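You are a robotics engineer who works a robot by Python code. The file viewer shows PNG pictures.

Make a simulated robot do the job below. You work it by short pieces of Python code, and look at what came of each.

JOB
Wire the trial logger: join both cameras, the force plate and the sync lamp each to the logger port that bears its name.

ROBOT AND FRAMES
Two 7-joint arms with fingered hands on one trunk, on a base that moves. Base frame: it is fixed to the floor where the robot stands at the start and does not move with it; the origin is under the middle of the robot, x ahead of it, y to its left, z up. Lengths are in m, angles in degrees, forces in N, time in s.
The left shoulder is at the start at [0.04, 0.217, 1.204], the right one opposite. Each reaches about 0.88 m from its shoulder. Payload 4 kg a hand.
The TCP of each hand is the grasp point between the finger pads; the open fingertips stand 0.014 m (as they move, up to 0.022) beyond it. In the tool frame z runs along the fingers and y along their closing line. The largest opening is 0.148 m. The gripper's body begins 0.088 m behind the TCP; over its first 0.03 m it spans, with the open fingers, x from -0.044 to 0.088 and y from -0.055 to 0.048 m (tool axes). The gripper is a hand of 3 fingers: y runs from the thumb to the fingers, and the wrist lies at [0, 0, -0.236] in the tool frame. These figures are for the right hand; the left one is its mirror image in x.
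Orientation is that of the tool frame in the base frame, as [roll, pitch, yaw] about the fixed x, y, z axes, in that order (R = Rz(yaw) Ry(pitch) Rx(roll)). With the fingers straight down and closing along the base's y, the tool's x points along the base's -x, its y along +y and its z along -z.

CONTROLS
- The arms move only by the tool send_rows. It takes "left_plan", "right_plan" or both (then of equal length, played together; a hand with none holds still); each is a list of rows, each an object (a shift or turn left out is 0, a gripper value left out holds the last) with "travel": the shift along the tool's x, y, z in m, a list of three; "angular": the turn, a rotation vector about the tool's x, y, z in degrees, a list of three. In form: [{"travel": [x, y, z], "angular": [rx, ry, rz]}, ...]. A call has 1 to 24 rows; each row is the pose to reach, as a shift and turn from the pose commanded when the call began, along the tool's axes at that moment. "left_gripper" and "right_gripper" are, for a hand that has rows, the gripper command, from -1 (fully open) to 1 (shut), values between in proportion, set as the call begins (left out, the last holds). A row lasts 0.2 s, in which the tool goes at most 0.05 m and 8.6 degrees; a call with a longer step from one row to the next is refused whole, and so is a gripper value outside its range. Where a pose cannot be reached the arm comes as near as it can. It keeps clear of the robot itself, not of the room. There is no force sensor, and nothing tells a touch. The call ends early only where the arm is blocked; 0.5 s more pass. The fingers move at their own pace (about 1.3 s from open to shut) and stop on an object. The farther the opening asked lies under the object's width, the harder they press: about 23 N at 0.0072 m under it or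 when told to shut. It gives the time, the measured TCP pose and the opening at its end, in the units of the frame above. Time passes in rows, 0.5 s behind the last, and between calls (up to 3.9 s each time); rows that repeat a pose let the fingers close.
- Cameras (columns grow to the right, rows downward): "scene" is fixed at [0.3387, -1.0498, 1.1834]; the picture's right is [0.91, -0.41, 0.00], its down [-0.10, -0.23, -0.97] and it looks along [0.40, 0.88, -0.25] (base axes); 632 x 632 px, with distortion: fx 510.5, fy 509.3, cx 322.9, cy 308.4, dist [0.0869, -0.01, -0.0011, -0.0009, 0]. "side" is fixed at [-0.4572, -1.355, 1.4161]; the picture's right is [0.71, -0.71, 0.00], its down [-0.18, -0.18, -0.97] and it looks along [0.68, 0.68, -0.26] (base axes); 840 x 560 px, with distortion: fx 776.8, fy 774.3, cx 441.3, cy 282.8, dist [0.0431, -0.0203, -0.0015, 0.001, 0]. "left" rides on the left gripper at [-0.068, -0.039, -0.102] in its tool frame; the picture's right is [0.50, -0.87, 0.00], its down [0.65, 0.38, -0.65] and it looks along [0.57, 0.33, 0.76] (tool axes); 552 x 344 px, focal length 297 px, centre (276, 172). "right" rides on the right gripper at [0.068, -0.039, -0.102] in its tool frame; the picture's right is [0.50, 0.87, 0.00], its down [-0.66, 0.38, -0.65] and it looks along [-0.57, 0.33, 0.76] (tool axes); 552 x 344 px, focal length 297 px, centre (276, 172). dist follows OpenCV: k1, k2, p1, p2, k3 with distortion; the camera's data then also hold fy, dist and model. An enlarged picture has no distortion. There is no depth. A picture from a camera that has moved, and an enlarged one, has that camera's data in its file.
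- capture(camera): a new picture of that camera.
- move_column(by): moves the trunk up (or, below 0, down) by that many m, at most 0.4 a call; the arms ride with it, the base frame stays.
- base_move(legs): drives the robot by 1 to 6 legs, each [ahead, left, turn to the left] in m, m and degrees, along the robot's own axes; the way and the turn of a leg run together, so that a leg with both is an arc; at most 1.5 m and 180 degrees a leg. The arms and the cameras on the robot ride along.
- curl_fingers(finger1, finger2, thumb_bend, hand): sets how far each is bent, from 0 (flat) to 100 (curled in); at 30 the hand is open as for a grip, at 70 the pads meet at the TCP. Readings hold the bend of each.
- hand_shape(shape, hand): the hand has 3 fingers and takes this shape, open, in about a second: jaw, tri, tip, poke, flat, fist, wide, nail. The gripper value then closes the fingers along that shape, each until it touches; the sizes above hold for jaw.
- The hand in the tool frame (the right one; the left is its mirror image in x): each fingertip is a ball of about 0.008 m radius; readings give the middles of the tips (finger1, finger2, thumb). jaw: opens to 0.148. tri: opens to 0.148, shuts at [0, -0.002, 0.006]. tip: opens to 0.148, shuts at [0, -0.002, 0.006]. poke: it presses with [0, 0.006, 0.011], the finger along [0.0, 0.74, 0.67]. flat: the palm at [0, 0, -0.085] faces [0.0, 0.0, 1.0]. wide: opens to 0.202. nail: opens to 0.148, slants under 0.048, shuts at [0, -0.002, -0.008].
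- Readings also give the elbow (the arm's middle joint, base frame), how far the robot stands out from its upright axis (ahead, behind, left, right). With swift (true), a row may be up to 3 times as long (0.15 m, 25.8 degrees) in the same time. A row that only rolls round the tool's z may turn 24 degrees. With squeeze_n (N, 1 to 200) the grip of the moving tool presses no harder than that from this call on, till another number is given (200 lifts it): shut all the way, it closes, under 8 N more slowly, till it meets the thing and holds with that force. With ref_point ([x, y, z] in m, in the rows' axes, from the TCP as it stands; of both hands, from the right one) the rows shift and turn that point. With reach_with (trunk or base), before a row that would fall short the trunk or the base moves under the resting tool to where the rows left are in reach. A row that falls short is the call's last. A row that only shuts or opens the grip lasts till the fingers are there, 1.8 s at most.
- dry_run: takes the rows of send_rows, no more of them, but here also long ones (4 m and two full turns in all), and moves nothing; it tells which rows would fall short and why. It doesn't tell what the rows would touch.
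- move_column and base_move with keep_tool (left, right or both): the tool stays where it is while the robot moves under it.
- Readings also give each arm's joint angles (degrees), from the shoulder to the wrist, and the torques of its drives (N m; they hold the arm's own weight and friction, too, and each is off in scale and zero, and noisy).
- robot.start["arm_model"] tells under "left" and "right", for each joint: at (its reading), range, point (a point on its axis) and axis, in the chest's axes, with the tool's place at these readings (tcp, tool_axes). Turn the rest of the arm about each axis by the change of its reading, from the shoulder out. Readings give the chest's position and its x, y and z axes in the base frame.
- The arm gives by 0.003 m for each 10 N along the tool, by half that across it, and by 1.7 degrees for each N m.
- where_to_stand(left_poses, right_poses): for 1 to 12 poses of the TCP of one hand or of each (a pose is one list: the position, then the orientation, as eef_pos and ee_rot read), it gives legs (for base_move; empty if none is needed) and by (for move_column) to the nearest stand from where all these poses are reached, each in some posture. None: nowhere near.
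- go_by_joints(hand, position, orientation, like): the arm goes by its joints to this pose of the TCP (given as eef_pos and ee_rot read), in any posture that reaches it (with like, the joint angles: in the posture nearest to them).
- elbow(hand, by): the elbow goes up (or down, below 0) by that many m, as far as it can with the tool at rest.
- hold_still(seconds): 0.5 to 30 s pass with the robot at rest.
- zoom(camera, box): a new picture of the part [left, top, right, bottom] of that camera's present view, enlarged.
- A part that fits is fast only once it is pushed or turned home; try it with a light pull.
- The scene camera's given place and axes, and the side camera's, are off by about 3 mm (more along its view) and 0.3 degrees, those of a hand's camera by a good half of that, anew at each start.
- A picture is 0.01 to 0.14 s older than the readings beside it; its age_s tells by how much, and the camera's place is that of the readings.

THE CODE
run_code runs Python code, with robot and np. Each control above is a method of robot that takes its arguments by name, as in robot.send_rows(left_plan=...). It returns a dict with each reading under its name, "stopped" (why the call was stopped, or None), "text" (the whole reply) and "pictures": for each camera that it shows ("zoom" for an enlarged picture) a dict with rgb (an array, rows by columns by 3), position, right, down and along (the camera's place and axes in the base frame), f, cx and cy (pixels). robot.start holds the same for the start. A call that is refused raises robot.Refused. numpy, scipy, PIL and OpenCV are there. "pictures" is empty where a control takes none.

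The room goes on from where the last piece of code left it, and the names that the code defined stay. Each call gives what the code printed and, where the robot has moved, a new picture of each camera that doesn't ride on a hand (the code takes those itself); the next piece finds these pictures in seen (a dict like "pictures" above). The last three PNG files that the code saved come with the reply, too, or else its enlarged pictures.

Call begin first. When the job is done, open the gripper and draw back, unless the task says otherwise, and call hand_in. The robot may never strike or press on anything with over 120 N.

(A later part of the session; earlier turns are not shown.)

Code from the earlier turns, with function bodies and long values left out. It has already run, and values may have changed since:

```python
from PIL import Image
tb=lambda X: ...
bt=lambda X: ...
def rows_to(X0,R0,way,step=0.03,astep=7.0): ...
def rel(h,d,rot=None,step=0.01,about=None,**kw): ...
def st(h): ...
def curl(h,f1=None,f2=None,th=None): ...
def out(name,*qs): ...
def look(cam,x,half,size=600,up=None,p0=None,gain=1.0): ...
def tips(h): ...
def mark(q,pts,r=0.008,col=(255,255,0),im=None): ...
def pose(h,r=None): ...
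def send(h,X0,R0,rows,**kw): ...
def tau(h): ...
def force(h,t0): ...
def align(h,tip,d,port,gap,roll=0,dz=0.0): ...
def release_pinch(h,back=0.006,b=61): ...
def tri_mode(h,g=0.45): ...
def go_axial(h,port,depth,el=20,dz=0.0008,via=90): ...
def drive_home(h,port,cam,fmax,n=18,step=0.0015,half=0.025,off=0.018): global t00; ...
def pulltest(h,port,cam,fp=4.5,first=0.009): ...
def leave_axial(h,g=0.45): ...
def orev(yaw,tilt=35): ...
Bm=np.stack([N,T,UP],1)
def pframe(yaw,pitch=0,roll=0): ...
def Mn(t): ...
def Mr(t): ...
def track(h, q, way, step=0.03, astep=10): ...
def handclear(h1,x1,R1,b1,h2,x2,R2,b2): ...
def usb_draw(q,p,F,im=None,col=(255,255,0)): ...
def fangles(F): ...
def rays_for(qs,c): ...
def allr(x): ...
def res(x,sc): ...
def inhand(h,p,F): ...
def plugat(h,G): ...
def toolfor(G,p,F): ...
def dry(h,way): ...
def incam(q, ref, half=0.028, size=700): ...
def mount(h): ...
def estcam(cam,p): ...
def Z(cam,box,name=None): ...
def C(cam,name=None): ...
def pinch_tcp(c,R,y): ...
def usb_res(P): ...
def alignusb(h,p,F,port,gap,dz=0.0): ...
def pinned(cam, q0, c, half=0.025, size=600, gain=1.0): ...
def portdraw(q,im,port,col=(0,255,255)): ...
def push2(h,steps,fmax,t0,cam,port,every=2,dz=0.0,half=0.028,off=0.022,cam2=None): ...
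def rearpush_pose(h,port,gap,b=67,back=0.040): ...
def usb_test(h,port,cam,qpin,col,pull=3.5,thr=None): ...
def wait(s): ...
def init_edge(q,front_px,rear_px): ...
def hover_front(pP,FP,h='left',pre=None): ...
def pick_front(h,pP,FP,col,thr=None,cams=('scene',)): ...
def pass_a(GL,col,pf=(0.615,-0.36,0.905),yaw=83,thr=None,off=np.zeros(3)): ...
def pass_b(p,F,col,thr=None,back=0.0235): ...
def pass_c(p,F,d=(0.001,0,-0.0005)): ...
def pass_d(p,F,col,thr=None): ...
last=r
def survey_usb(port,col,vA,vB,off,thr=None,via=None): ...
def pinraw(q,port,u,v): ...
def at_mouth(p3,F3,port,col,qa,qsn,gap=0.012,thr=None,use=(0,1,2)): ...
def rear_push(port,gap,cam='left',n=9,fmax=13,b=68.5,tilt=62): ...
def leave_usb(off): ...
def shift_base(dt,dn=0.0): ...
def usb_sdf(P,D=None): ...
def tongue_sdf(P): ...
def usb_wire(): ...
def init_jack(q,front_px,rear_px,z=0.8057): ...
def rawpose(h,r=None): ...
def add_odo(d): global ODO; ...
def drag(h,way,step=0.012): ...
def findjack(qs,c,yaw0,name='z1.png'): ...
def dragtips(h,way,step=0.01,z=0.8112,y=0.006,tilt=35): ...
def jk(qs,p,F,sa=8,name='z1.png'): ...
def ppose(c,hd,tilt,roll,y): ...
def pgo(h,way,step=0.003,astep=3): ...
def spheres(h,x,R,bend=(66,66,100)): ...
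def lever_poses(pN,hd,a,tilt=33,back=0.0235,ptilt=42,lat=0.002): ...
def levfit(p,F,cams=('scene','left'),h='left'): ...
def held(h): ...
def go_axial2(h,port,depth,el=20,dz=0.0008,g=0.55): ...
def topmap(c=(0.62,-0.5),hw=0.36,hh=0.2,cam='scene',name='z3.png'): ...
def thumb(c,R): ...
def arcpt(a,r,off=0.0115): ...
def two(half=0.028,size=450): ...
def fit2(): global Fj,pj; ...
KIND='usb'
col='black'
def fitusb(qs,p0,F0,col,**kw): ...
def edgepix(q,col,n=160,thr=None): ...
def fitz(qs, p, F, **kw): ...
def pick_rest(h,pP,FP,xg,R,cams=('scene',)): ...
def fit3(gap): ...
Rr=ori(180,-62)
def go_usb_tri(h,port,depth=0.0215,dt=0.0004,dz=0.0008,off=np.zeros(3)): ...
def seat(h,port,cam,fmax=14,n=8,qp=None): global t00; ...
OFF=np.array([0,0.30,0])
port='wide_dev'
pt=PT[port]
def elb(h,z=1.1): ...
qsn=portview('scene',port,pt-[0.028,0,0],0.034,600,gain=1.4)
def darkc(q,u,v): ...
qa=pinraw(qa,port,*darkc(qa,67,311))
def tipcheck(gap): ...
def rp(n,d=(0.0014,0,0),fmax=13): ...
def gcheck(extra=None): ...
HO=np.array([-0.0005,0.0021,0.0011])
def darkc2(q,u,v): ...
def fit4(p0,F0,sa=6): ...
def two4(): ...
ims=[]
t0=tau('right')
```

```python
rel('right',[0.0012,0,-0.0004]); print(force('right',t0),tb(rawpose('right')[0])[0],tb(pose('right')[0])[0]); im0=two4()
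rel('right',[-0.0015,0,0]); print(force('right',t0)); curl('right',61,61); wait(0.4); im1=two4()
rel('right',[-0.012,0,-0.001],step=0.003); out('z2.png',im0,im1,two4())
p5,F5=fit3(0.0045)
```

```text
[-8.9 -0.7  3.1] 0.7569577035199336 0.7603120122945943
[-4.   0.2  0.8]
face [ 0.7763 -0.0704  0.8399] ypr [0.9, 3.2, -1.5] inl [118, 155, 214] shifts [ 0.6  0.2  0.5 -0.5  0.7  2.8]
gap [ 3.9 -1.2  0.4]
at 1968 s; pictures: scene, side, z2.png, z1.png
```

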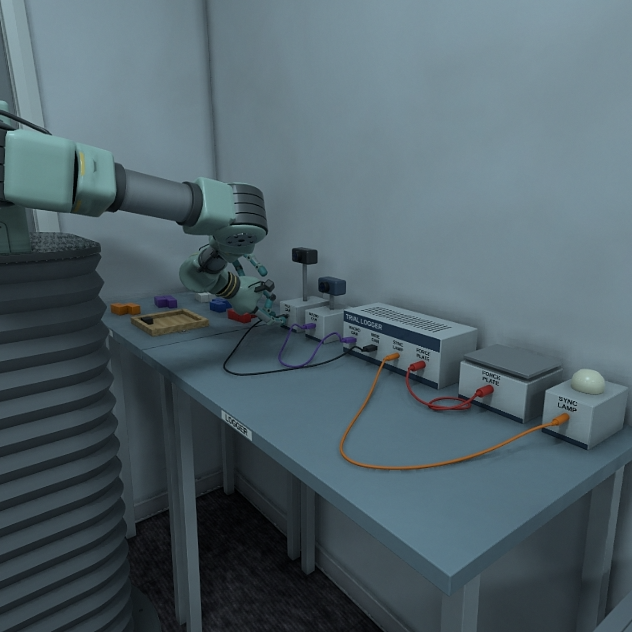

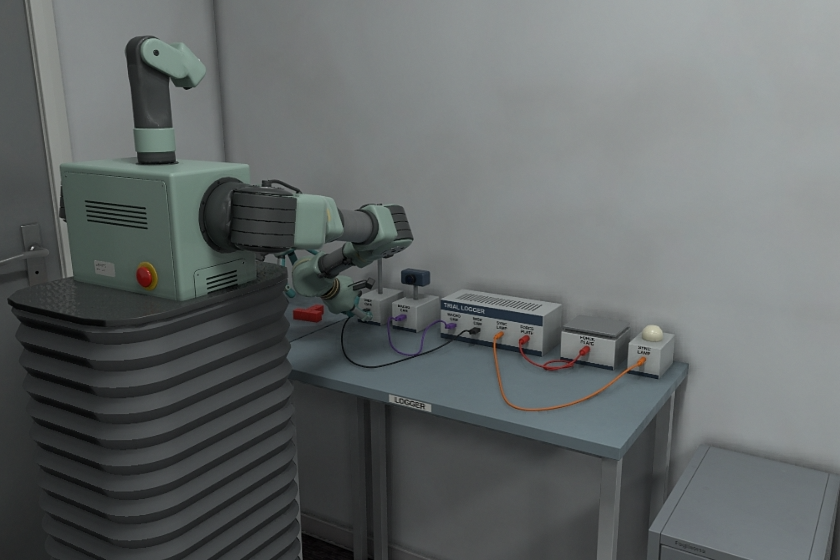

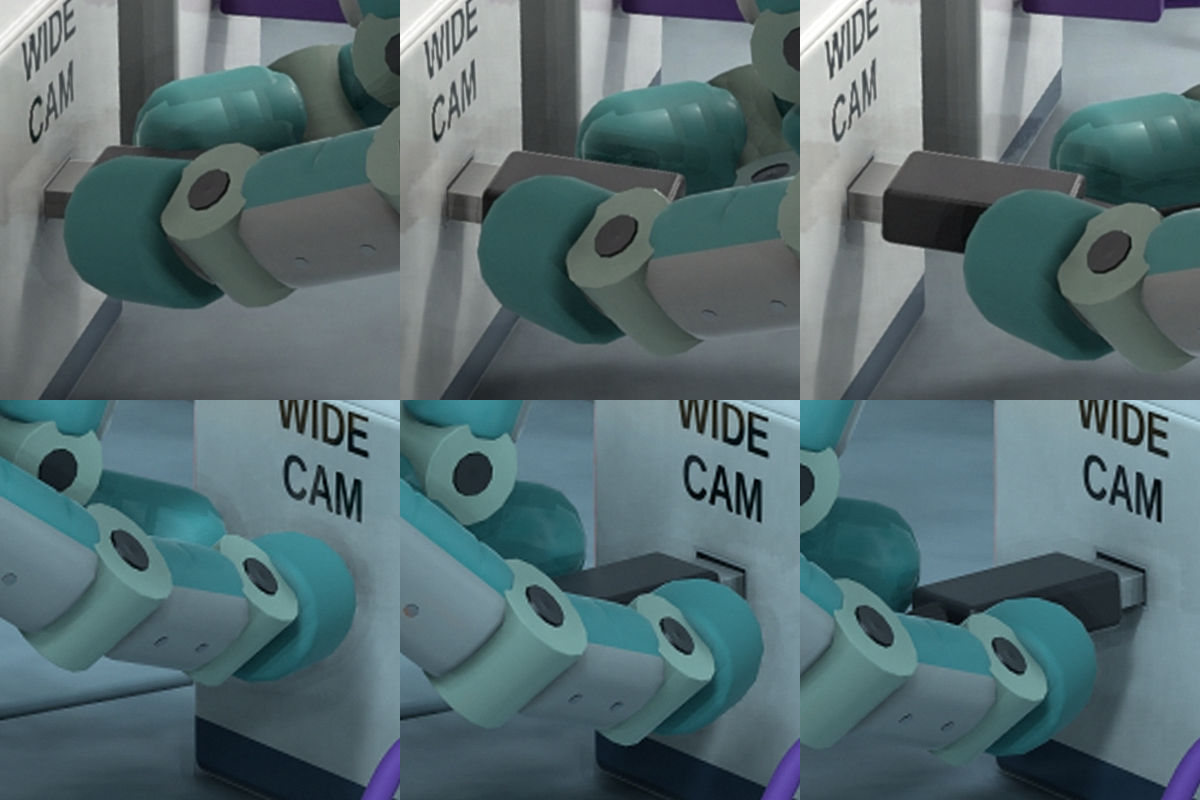

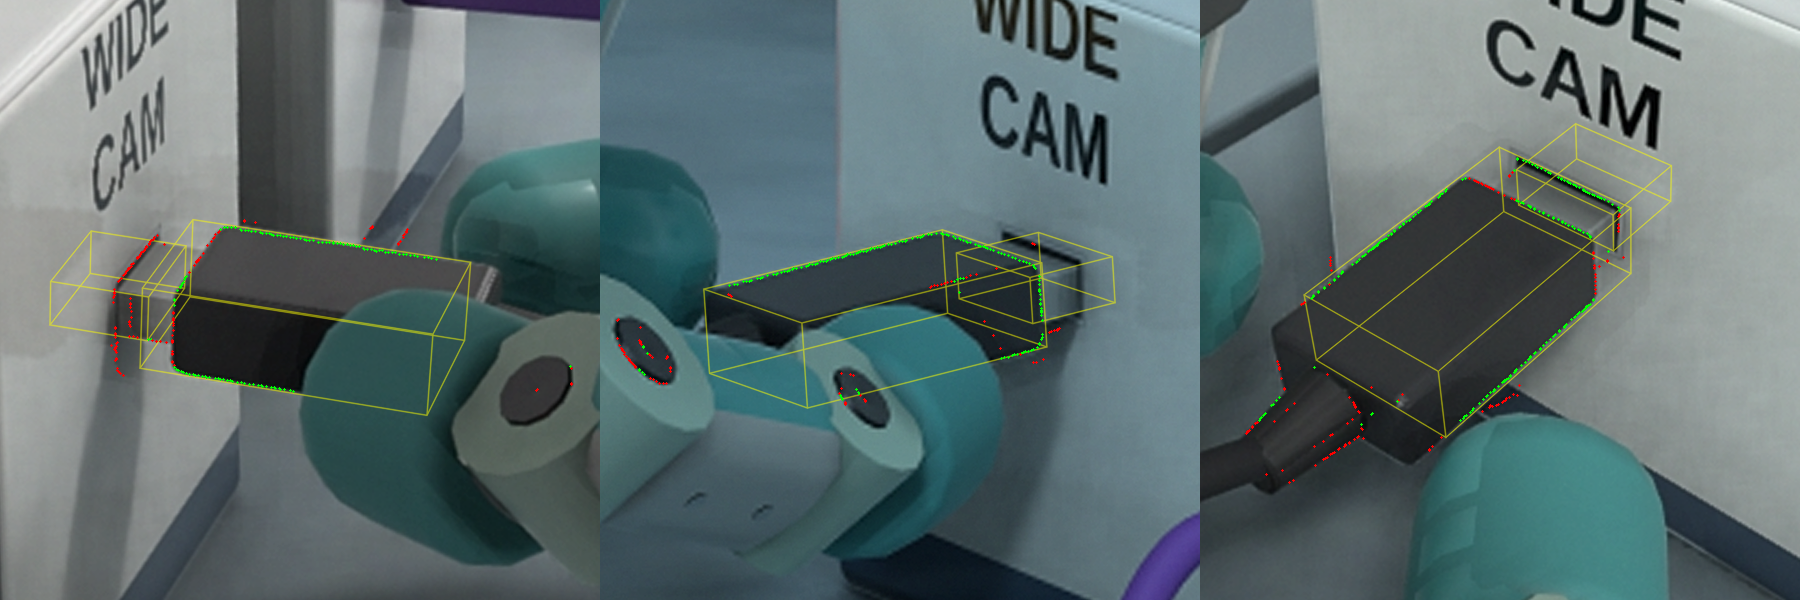

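```python
gap=0.0057; xr=pinch_tcp(pt+HO-[gap+0.0245,0,0.0012],Rr,0.0092)
X0,R0=pose('right'); send('right',X0,R0,rows_to(X0,R0,[(bt(xr),Rr)],0.003,3)); print(tb(rawpose('right')[0])-xr,((tips('right')[:2]-pt-HO)*1000).round(1).tolist())
c=pt-[0.022,0,0]; qq=[pinned('left',qa,c,0.03,gain=1.4),pinned('scene',qsn,c,0.03,gain=1.4),look('right',c+HO,0.03,600,gain=1.3)]
T_=tips('right')[:2]; out('z1.png',mark(qq[0],T_-HO,0.0105),mark(qq[1],T_-HO,0.0105),mark(qq[2],T_,0.0105))
```

```text
[-0.0004 -0.0011  0.001 ] [[-31.0, -21.2, -4.5], [-31.6, 20.7, -3.7]]
at 1974 s; pictures: scene, side, z1.png
```

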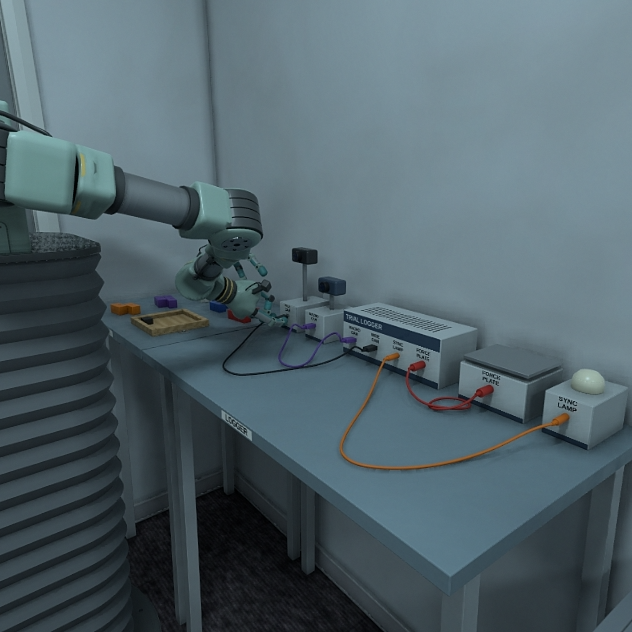

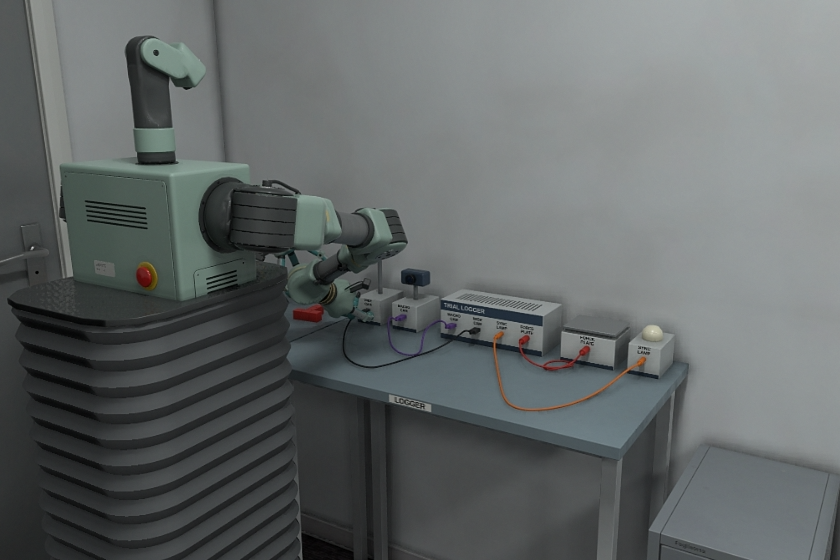

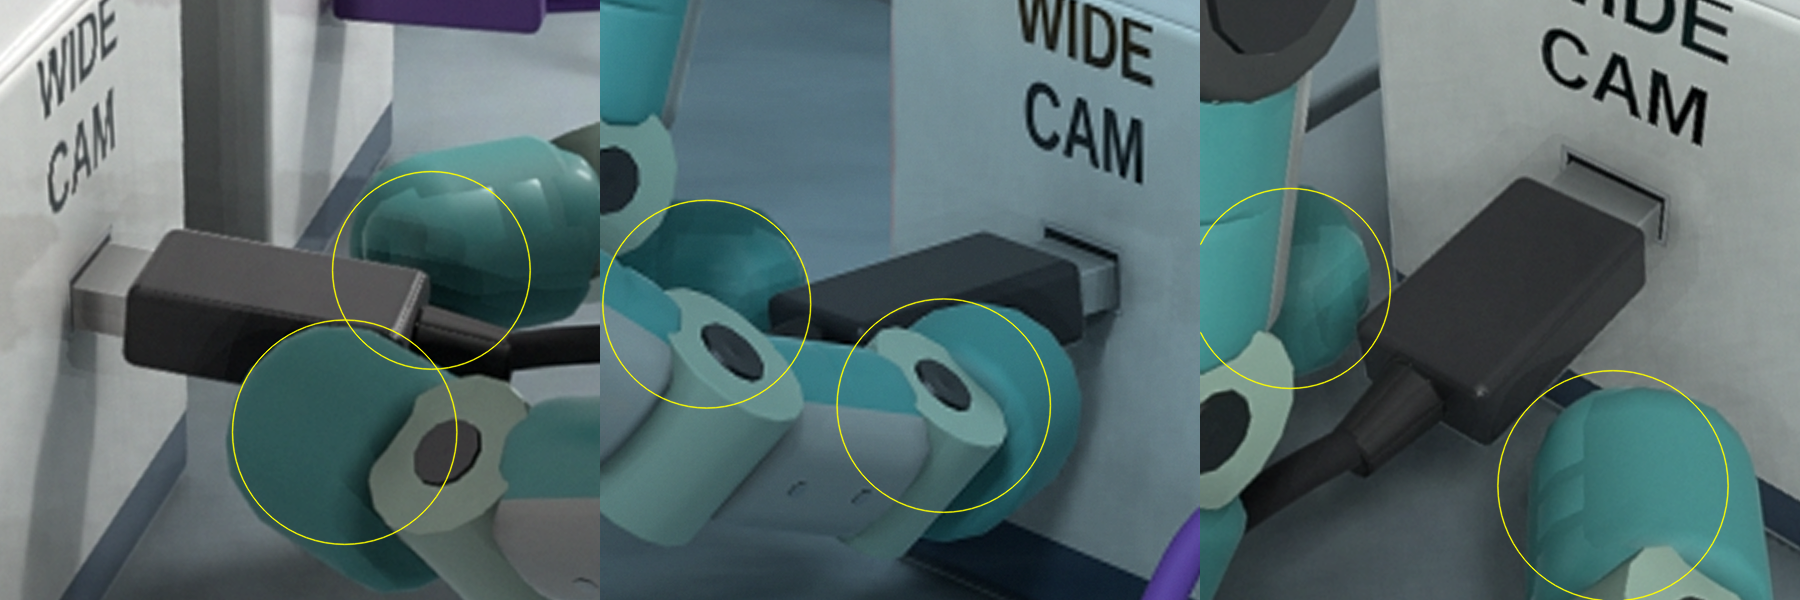

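```python
rel('right',[0.0006,0.0004,0]); t0=tau('right'); curl('right',63,63); curl('right',70,70); wait(0.8); print(force('right',t0),((tips('right')[:2]-pt-HO)*1000).round(1).tolist()); im0=two4()
push2('right',[0.0012]*5,8.5,t0,'left',port,cam2='right',every=1,dz=0.0002,half=0.022,off=0.014); out('z2.png',im0,two4())
```

```text
[-4.1  1.  -0.7] [[-24.7, -13.2, -0.3], [-25.3, 16.3, -0.6]]
0 [-5.8  0.8 -0.2] [[-24.0, 1.0], [-24.6, 0.7], [-76.7, 4.5]] 0.7482 0.7504
1 [-6.8  0.3  0.2] [[-22.8, 1.2], [-23.4, 0.9], [-75.5, 4.7]] 0.7476 0.7516
2 [-5.6  0.1  0.5] [[-21.1, 1.6], [-21.6, -0.2], [-74.3, 4.9]] 0.7522 0.7528
3 [-3.9  0.5 -0.8] [[-19.9, 1.8], [-20.4, 0.0], [-74.8, 3.9]] 0.7526 0.754
4 [-6.2  0.6 -0.1] [[-18.7, 2.0], [-19.2, 0.2], [-73.6, 4.1]] 0.7523 0.7552
at 1985 s; pictures: scene, side, z1.png, z2.png
```

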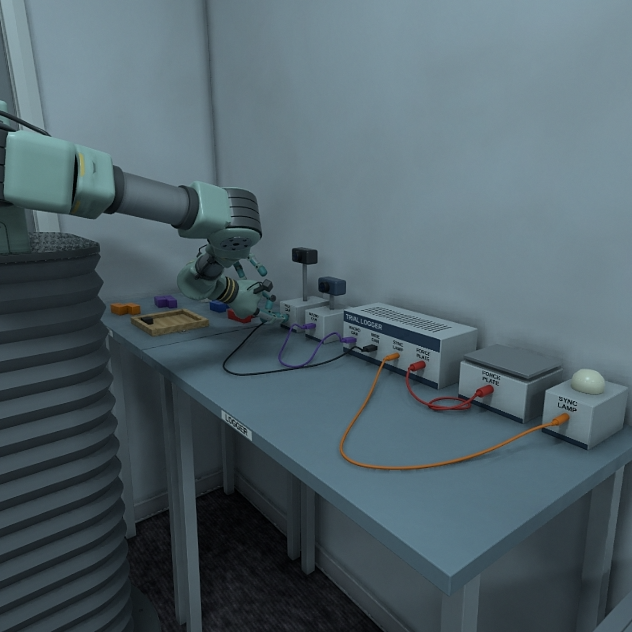

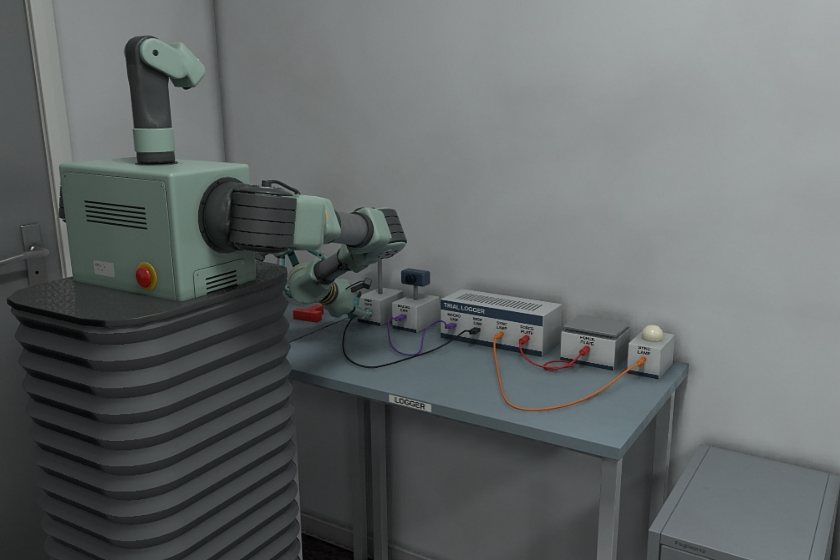

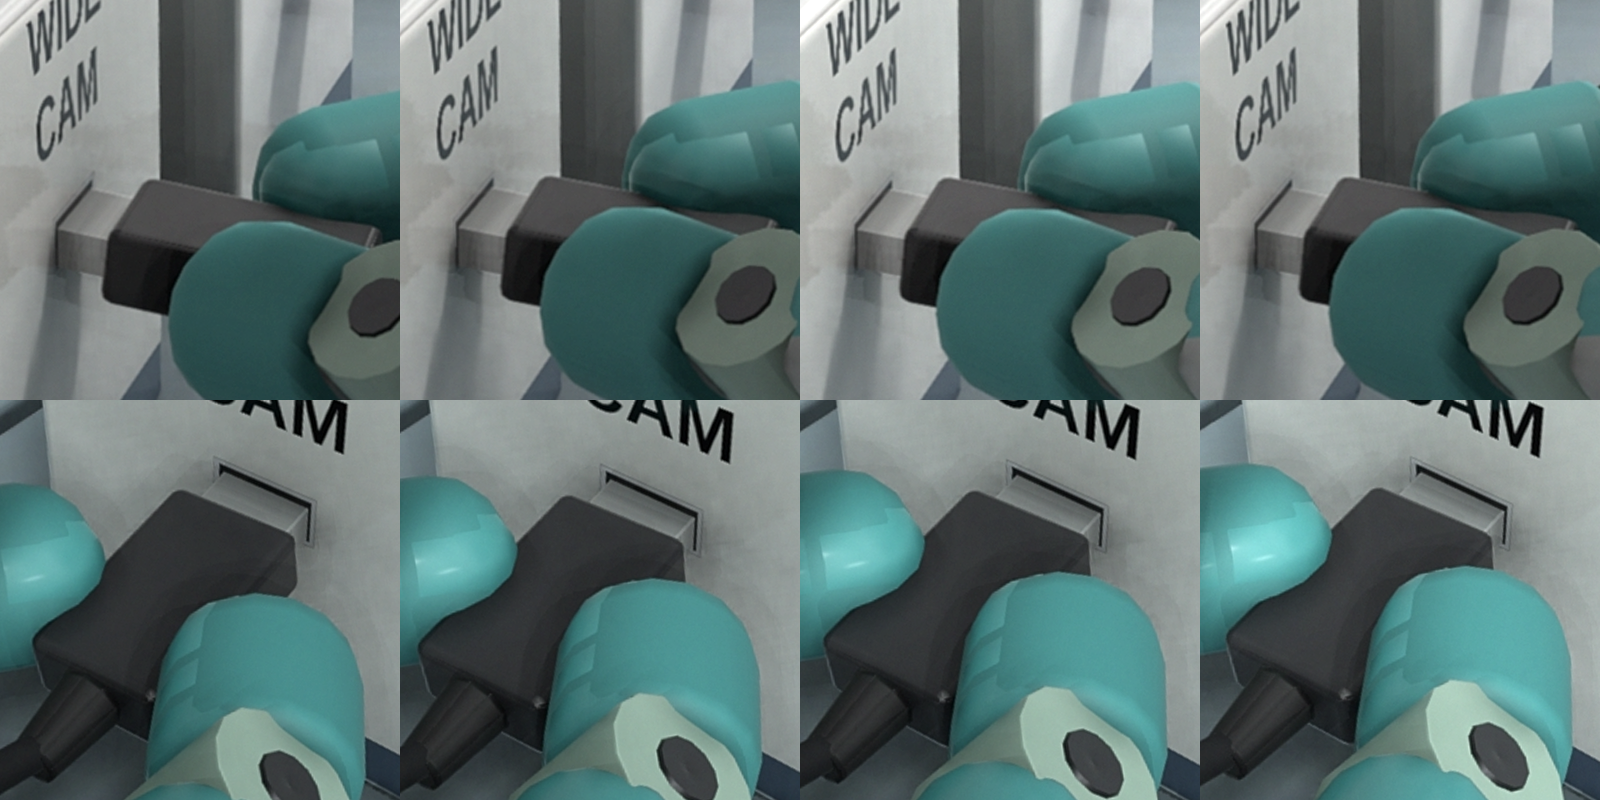

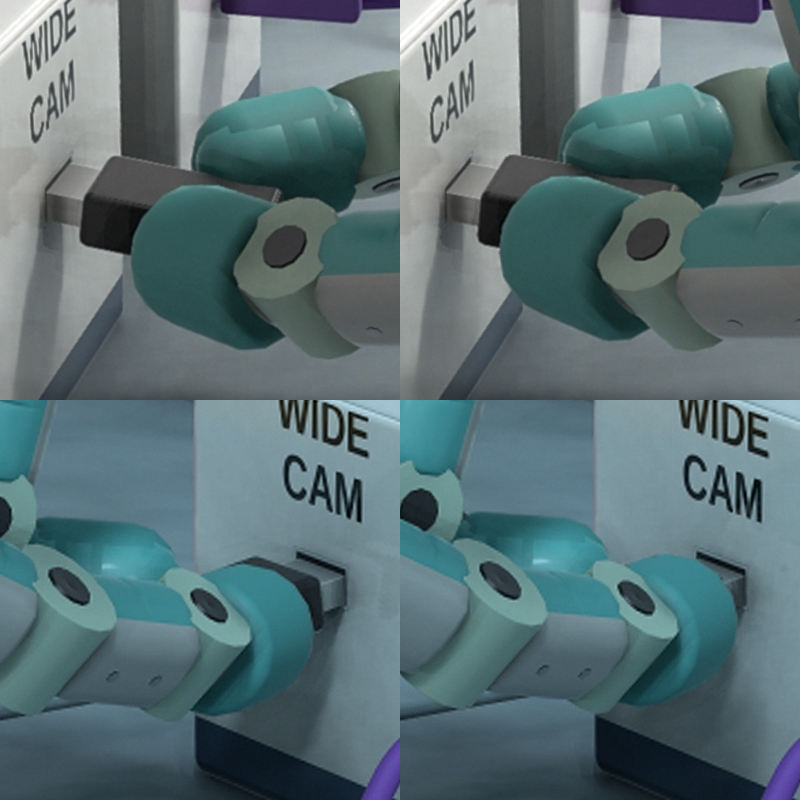

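```python
import inspect
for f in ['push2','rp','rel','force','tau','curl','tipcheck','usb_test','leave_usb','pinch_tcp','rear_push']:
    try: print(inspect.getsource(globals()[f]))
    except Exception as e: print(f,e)
print(port,pt,col,KIND,HO,OFF)
st()
```

```text
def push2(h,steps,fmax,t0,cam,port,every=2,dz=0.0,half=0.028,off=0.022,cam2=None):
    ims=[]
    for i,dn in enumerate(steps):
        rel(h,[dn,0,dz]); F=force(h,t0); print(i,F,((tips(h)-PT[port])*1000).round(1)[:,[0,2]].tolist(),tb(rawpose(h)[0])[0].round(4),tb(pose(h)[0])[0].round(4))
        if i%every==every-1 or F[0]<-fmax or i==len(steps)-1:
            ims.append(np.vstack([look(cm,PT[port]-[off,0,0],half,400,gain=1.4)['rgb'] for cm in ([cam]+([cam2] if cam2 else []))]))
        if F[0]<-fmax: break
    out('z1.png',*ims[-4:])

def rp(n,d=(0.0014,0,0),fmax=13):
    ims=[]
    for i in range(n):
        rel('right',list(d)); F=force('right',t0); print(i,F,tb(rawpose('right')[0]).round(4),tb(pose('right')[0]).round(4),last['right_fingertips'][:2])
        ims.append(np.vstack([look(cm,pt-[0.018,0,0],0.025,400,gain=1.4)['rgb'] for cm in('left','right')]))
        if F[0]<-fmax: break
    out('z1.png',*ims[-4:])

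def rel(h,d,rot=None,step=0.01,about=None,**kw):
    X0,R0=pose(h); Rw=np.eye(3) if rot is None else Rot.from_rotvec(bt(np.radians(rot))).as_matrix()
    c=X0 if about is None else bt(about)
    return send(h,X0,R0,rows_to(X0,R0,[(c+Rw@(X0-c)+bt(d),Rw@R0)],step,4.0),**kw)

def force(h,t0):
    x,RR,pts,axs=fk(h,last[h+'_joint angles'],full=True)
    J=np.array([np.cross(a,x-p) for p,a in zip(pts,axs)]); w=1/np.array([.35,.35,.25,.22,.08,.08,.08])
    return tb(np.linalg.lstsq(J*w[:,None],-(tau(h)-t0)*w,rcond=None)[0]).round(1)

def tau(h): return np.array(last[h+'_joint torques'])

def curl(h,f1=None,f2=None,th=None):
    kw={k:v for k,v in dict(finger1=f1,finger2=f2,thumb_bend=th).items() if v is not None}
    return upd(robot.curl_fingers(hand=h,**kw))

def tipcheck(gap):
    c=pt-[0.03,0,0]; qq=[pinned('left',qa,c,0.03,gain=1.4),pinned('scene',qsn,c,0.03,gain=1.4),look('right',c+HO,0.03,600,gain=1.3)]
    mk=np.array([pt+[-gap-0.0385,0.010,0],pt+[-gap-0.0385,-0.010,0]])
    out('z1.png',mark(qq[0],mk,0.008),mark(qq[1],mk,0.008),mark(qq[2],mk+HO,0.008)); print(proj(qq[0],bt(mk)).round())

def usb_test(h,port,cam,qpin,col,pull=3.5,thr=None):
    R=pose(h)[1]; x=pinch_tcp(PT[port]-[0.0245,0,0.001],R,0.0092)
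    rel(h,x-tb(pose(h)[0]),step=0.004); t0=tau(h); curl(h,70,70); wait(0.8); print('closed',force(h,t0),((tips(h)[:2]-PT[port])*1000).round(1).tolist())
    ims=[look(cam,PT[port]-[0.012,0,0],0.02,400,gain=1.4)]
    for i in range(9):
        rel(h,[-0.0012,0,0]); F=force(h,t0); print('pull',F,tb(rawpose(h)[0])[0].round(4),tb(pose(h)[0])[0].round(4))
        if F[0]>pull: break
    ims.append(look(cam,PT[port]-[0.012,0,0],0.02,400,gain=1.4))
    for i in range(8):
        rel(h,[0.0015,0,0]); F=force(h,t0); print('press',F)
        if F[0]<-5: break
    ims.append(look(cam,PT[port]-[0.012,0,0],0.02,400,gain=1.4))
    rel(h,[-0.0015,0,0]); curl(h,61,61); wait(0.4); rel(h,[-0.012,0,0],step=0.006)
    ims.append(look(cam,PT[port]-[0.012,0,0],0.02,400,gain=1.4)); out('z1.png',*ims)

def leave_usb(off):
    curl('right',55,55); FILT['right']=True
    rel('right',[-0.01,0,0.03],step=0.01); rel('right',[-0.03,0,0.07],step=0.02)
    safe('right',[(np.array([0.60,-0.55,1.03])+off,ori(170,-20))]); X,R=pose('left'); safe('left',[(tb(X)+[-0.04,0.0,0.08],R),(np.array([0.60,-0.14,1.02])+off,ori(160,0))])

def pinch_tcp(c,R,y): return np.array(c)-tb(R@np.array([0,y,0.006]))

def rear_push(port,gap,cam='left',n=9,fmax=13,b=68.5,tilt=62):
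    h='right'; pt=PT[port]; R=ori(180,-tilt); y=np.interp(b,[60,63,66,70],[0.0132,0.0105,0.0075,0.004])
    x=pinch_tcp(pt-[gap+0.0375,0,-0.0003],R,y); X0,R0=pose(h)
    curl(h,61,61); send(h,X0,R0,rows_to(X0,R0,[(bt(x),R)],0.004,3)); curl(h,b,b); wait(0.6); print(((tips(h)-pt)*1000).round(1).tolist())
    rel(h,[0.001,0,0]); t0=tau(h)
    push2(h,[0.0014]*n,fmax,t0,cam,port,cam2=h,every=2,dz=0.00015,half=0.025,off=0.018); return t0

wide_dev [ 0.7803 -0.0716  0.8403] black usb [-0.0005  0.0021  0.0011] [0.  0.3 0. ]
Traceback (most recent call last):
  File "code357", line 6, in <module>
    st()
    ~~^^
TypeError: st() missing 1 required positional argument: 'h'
at 1985 s; pictures: none, as the robot has not moved
```

```python
st('right'); st('left')
print(force('right',t0), ((tips('right')-pt)*1000).round(1))
c=pt-[0.022,0,0]
out('z1.png',look('left',c,0.03,600,gain=1.4),look('right',c+HO,0.03,600,gain=1.4),pinned('scene',qsn,c,0.03,gain=1.4))
```

```text
right tb [ 0.7552 -0.0691  0.8522] yaw 180.0 tilt -62.0 roll -0.0 q [79, 1, -120, 83, 42, -89, -37] bend [65.0, 65.0, 100.0] tips [[0.0131, 0.0057, 0.0103], [-0.0138, 0.0075, 0.0106], [-0.0004, 0.0296, -0.0392]]
left tb [0.7344 0.089  0.9034] yaw -130.9 tilt 13.6 roll 23.7 q [78, 39, -83, 71, -102, 76, 58] bend [40.0, 30.0, 38.0] tips [[-0.0555, 0.0317, 0.0067], [0.0707, 0.0409, 0.0059], [0.0006, -0.0643, 0.0062]]
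[-6.2  0.6 -0.1] [[-18.7 -10.6   2. ]
 [-19.2  16.3   0.2]
 [-73.6   2.9   4.1]]
at 1985 s; pictures: z1.png
```

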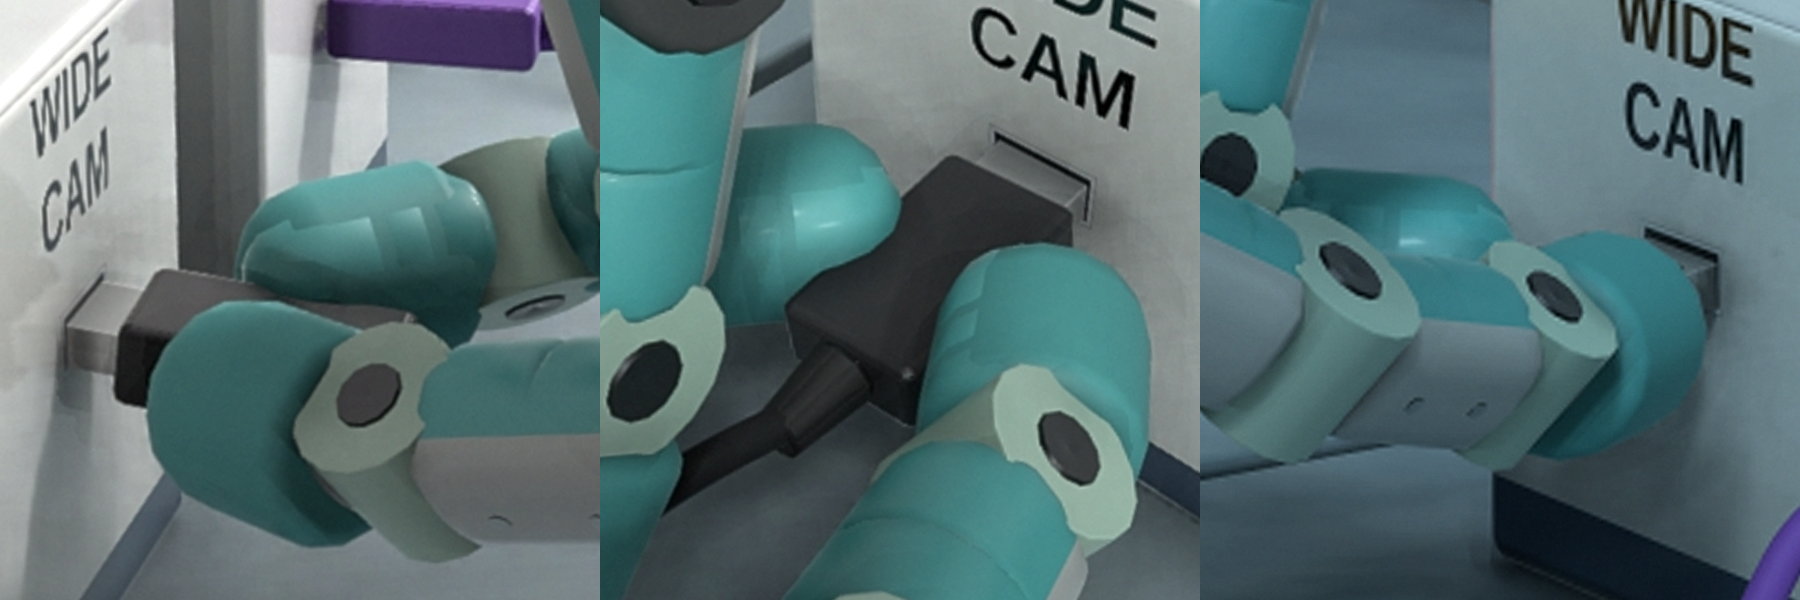

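```python
ims=[]
for i in range(3):
    rel('right',[0,0,0.001]); print(i,force('right',t0),((tips('right')-pt)*1000).round(1)[:2].tolist(),tb(rawpose('right')[0]).round(4),tb(pose('right')[0]).round(4))
    ims.append(np.vstack([look('left',pt-[0.02,0,0],0.028,450,gain=1.4)['rgb'],look('right',pt-[0.02,0,0]+HO,0.028,450,gain=1.4)['rgb']]))
out('z1.png',*ims)
```

```text
0 [-2.5  1.7 -2.5] [[-18.7, -10.6, 3.0], [-19.0, 15.7, 2.0]] [ 0.7535 -0.0709  0.8518] [ 0.7552 -0.0691  0.8532]
1 [-4.4  0.6 -1.2] [[-18.7, -10.6, 4.0], [-19.0, 15.7, 3.0]] [ 0.7537 -0.0693  0.8523] [ 0.7552 -0.0691  0.8542]
2 [-1.9  1.6 -2.8] [[-18.7, -10.6, 5.0], [-19.0, 15.7, 4.0]] [ 0.7531 -0.0697  0.8538] [ 0.7552 -0.0691  0.8552]
at 1987 s; pictures: scene, side, z1.png
```

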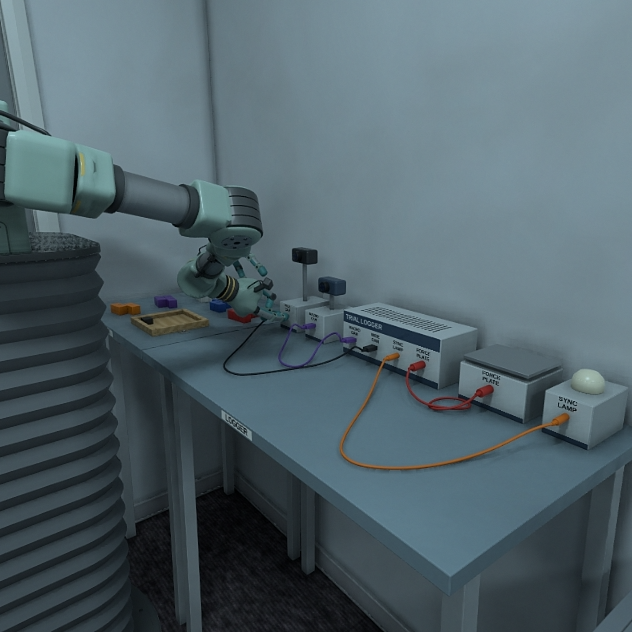

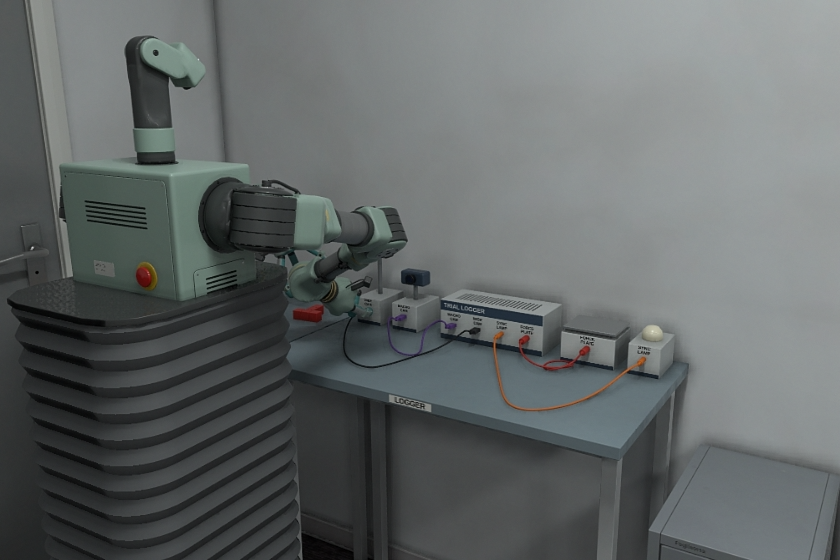

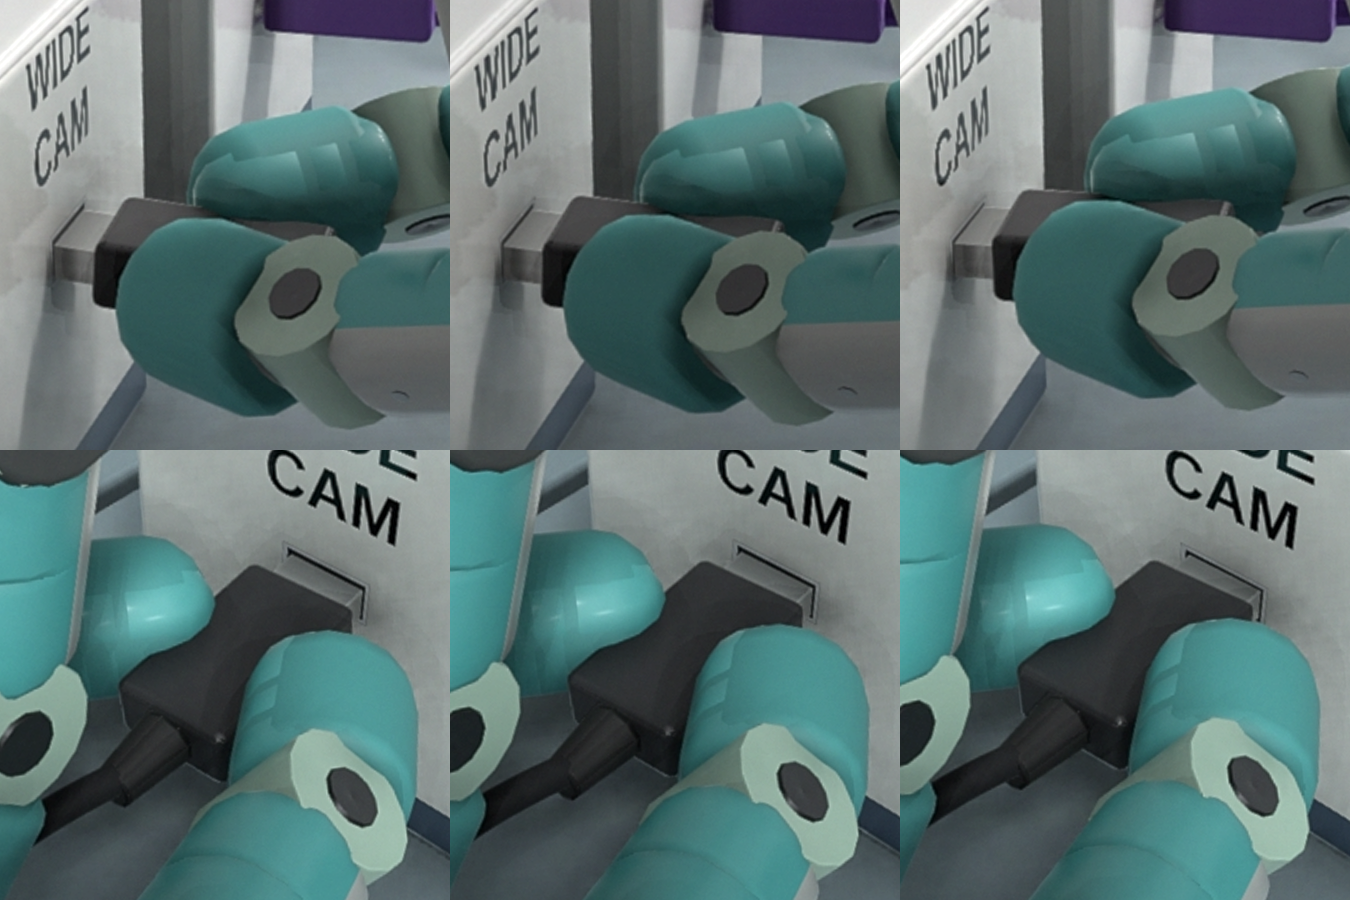

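```python
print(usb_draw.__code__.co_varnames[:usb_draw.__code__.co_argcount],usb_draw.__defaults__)
def ov(gap,tilt=0,half=0.028):
    c=pt-[0.02,0,0]; q1=pinned('left',qa,c,half,gain=1.4); q2=pinned('scene',qsn,c,half,gain=1.5); q3=look('right',c+HO,half,600,gain=1.4)
    out('z1.png',usb_draw(q1,bt(pt-[gap,0,0]),Bm),usb_draw(q2,bt(pt-[gap,0,0]),Bm),usb_draw(q3,bt(pt+HO-[gap,0,0]),Bm))
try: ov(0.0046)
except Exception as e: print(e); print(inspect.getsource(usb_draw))
```

```text
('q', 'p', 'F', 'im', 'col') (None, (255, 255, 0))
at 1987 s; pictures: z1.png
```

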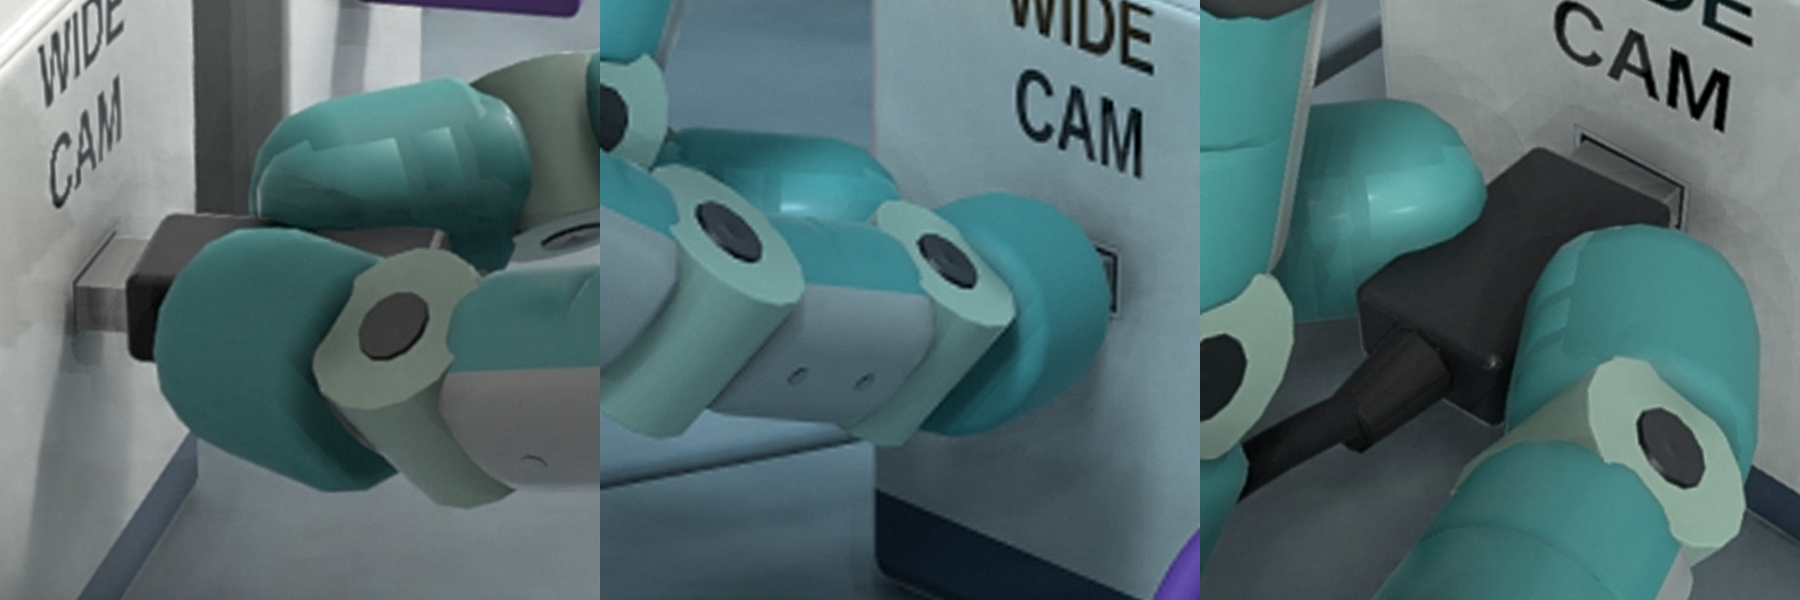

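```python
def ov(gap,half=0.028):
    c=pt-[0.02,0,0]; q1=pinned('left',qa,c,half,gain=1.4); q2=pinned('scene',qsn,c,half,gain=1.5); q3=look('right',c+HO,half,600,gain=1.4)
    out('z1.png',usb_draw(q1,(pt-[gap,0,0]),Bm),usb_draw(q2,(pt-[gap,0,0]),Bm),usb_draw(q3,(pt+HO-[gap,0,0]),Bm))
ov(0.0046)
```

```text
at 1987 s; pictures: z1.png
```

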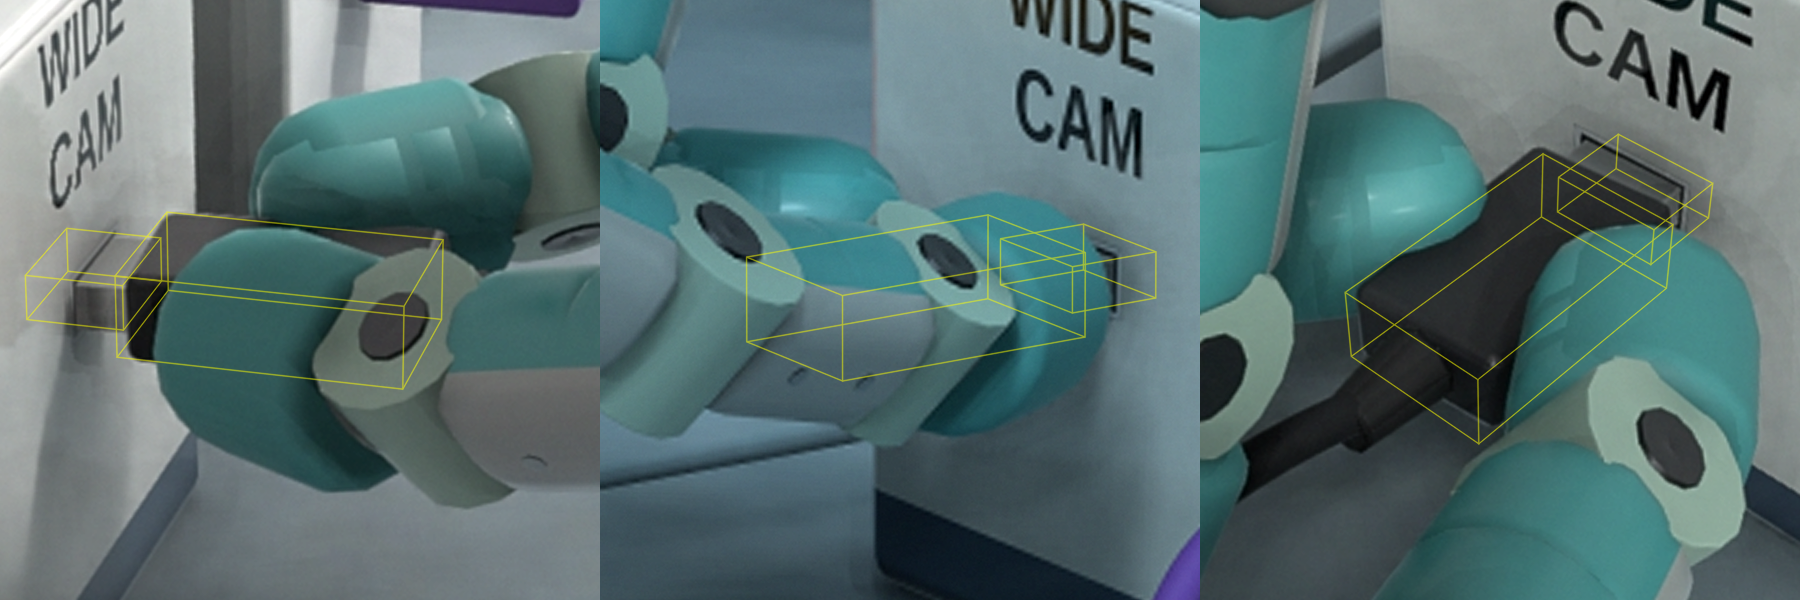

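```python
push2('right',[0.0012]*5,8.0,t0,'left',port,every=1,dz=-0.0001,cam2='right',half=0.025,off=0.018)
```

```text
0 [-4.5  0.5 -1.3] [[-17.5, 4.9], [-17.8, 3.9], [-72.5, 7.2]] 0.7535 0.7564
1 [-6.4  0.7 -0.6] [[-17.0, 4.7], [-16.6, 3.8], [-71.3, 7.1]] 0.7543 0.7576
2 [-7.7  0.2  0.2] [[-15.8, 4.8], [-15.4, 3.7], [-70.1, 7.0]] 0.7561 0.7588
3 [-8.6 -0.1  1.3] [[-14.6, 4.7], [-14.2, 3.6], [-69.2, 7.3]] 0.7576 0.76
at 1989 s; pictures: scene, side, z1.png
```

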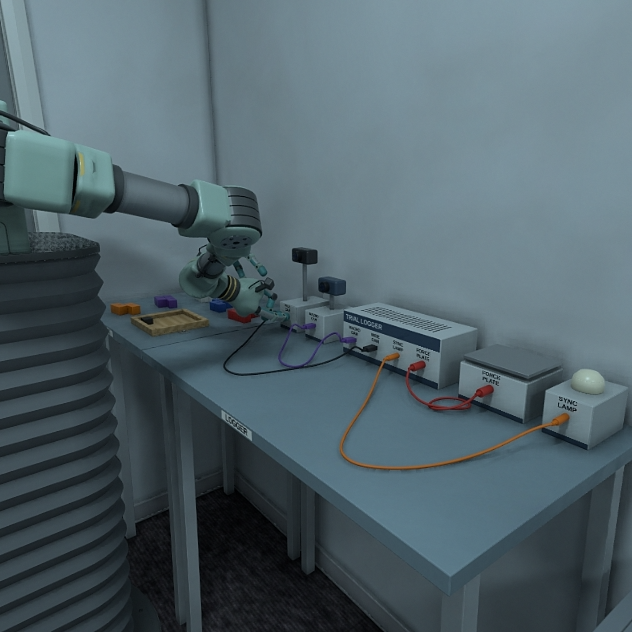

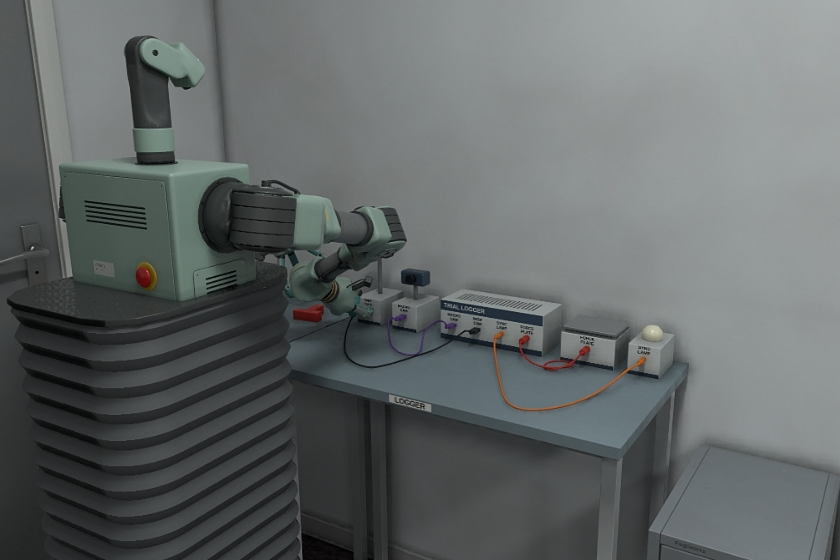

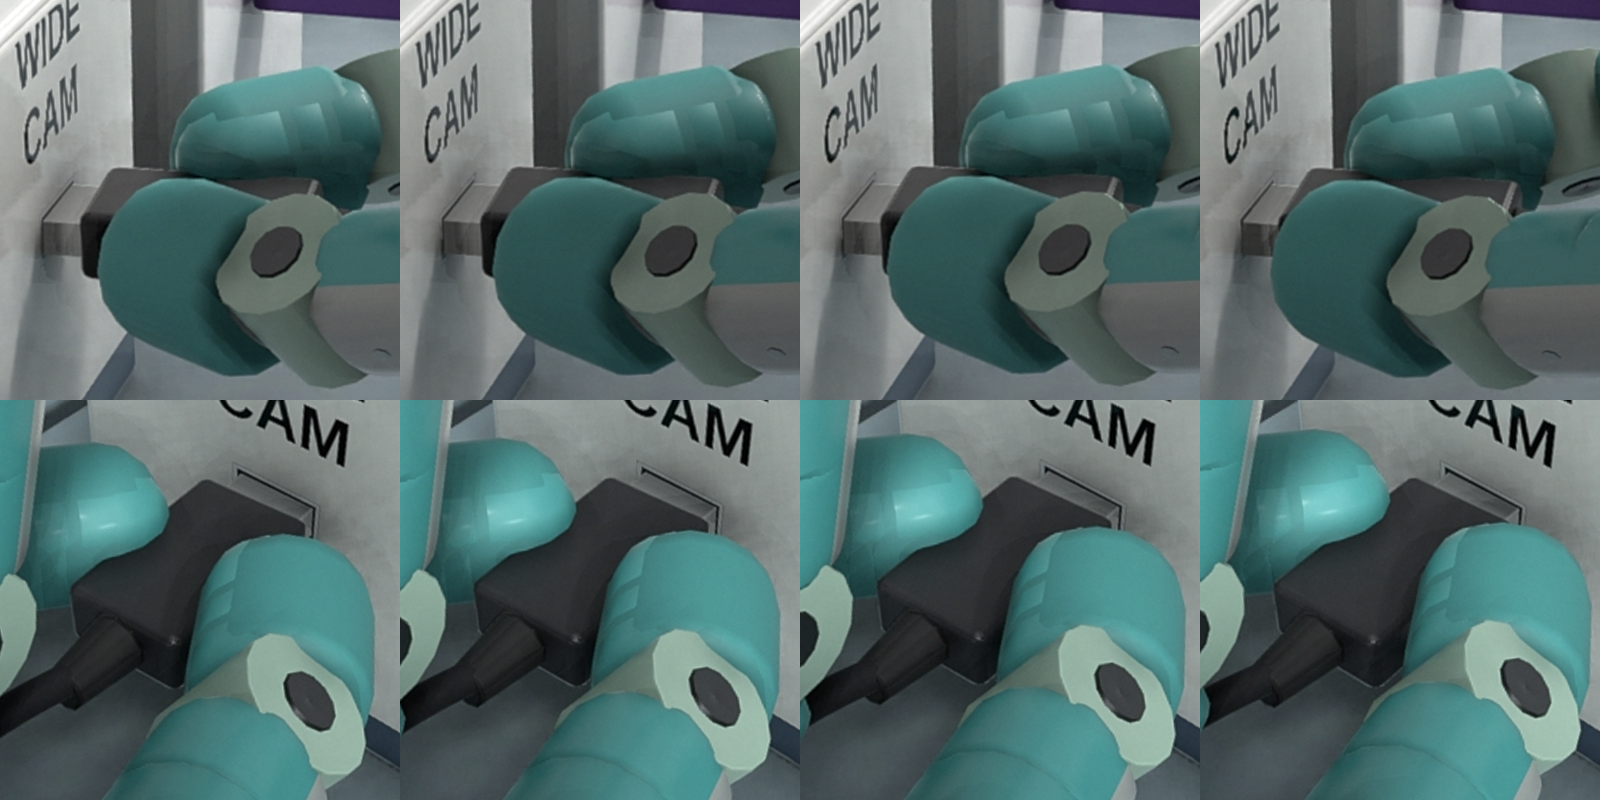

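```python
rel('right',[-0.0015,0,-0.0003]); print(force('right',t0)); curl('right',61,61); wait(0.5)
ov(0.005); Image.open('z1.png').save('z2.png')
rel('right',[-0.028,0,-0.002],step=0.006); print(((tips('right')-pt)*1000).round(1).tolist())
ov(0.005)
```

```text
[-3.3  1.  -1.1]
[[-51.3, -18.6, -1.2], [-49.1, 24.0, -2.3], [-96.0, 3.1, 5.8]]
at 1995 s; pictures: scene, side, z2.png, z1.png
```

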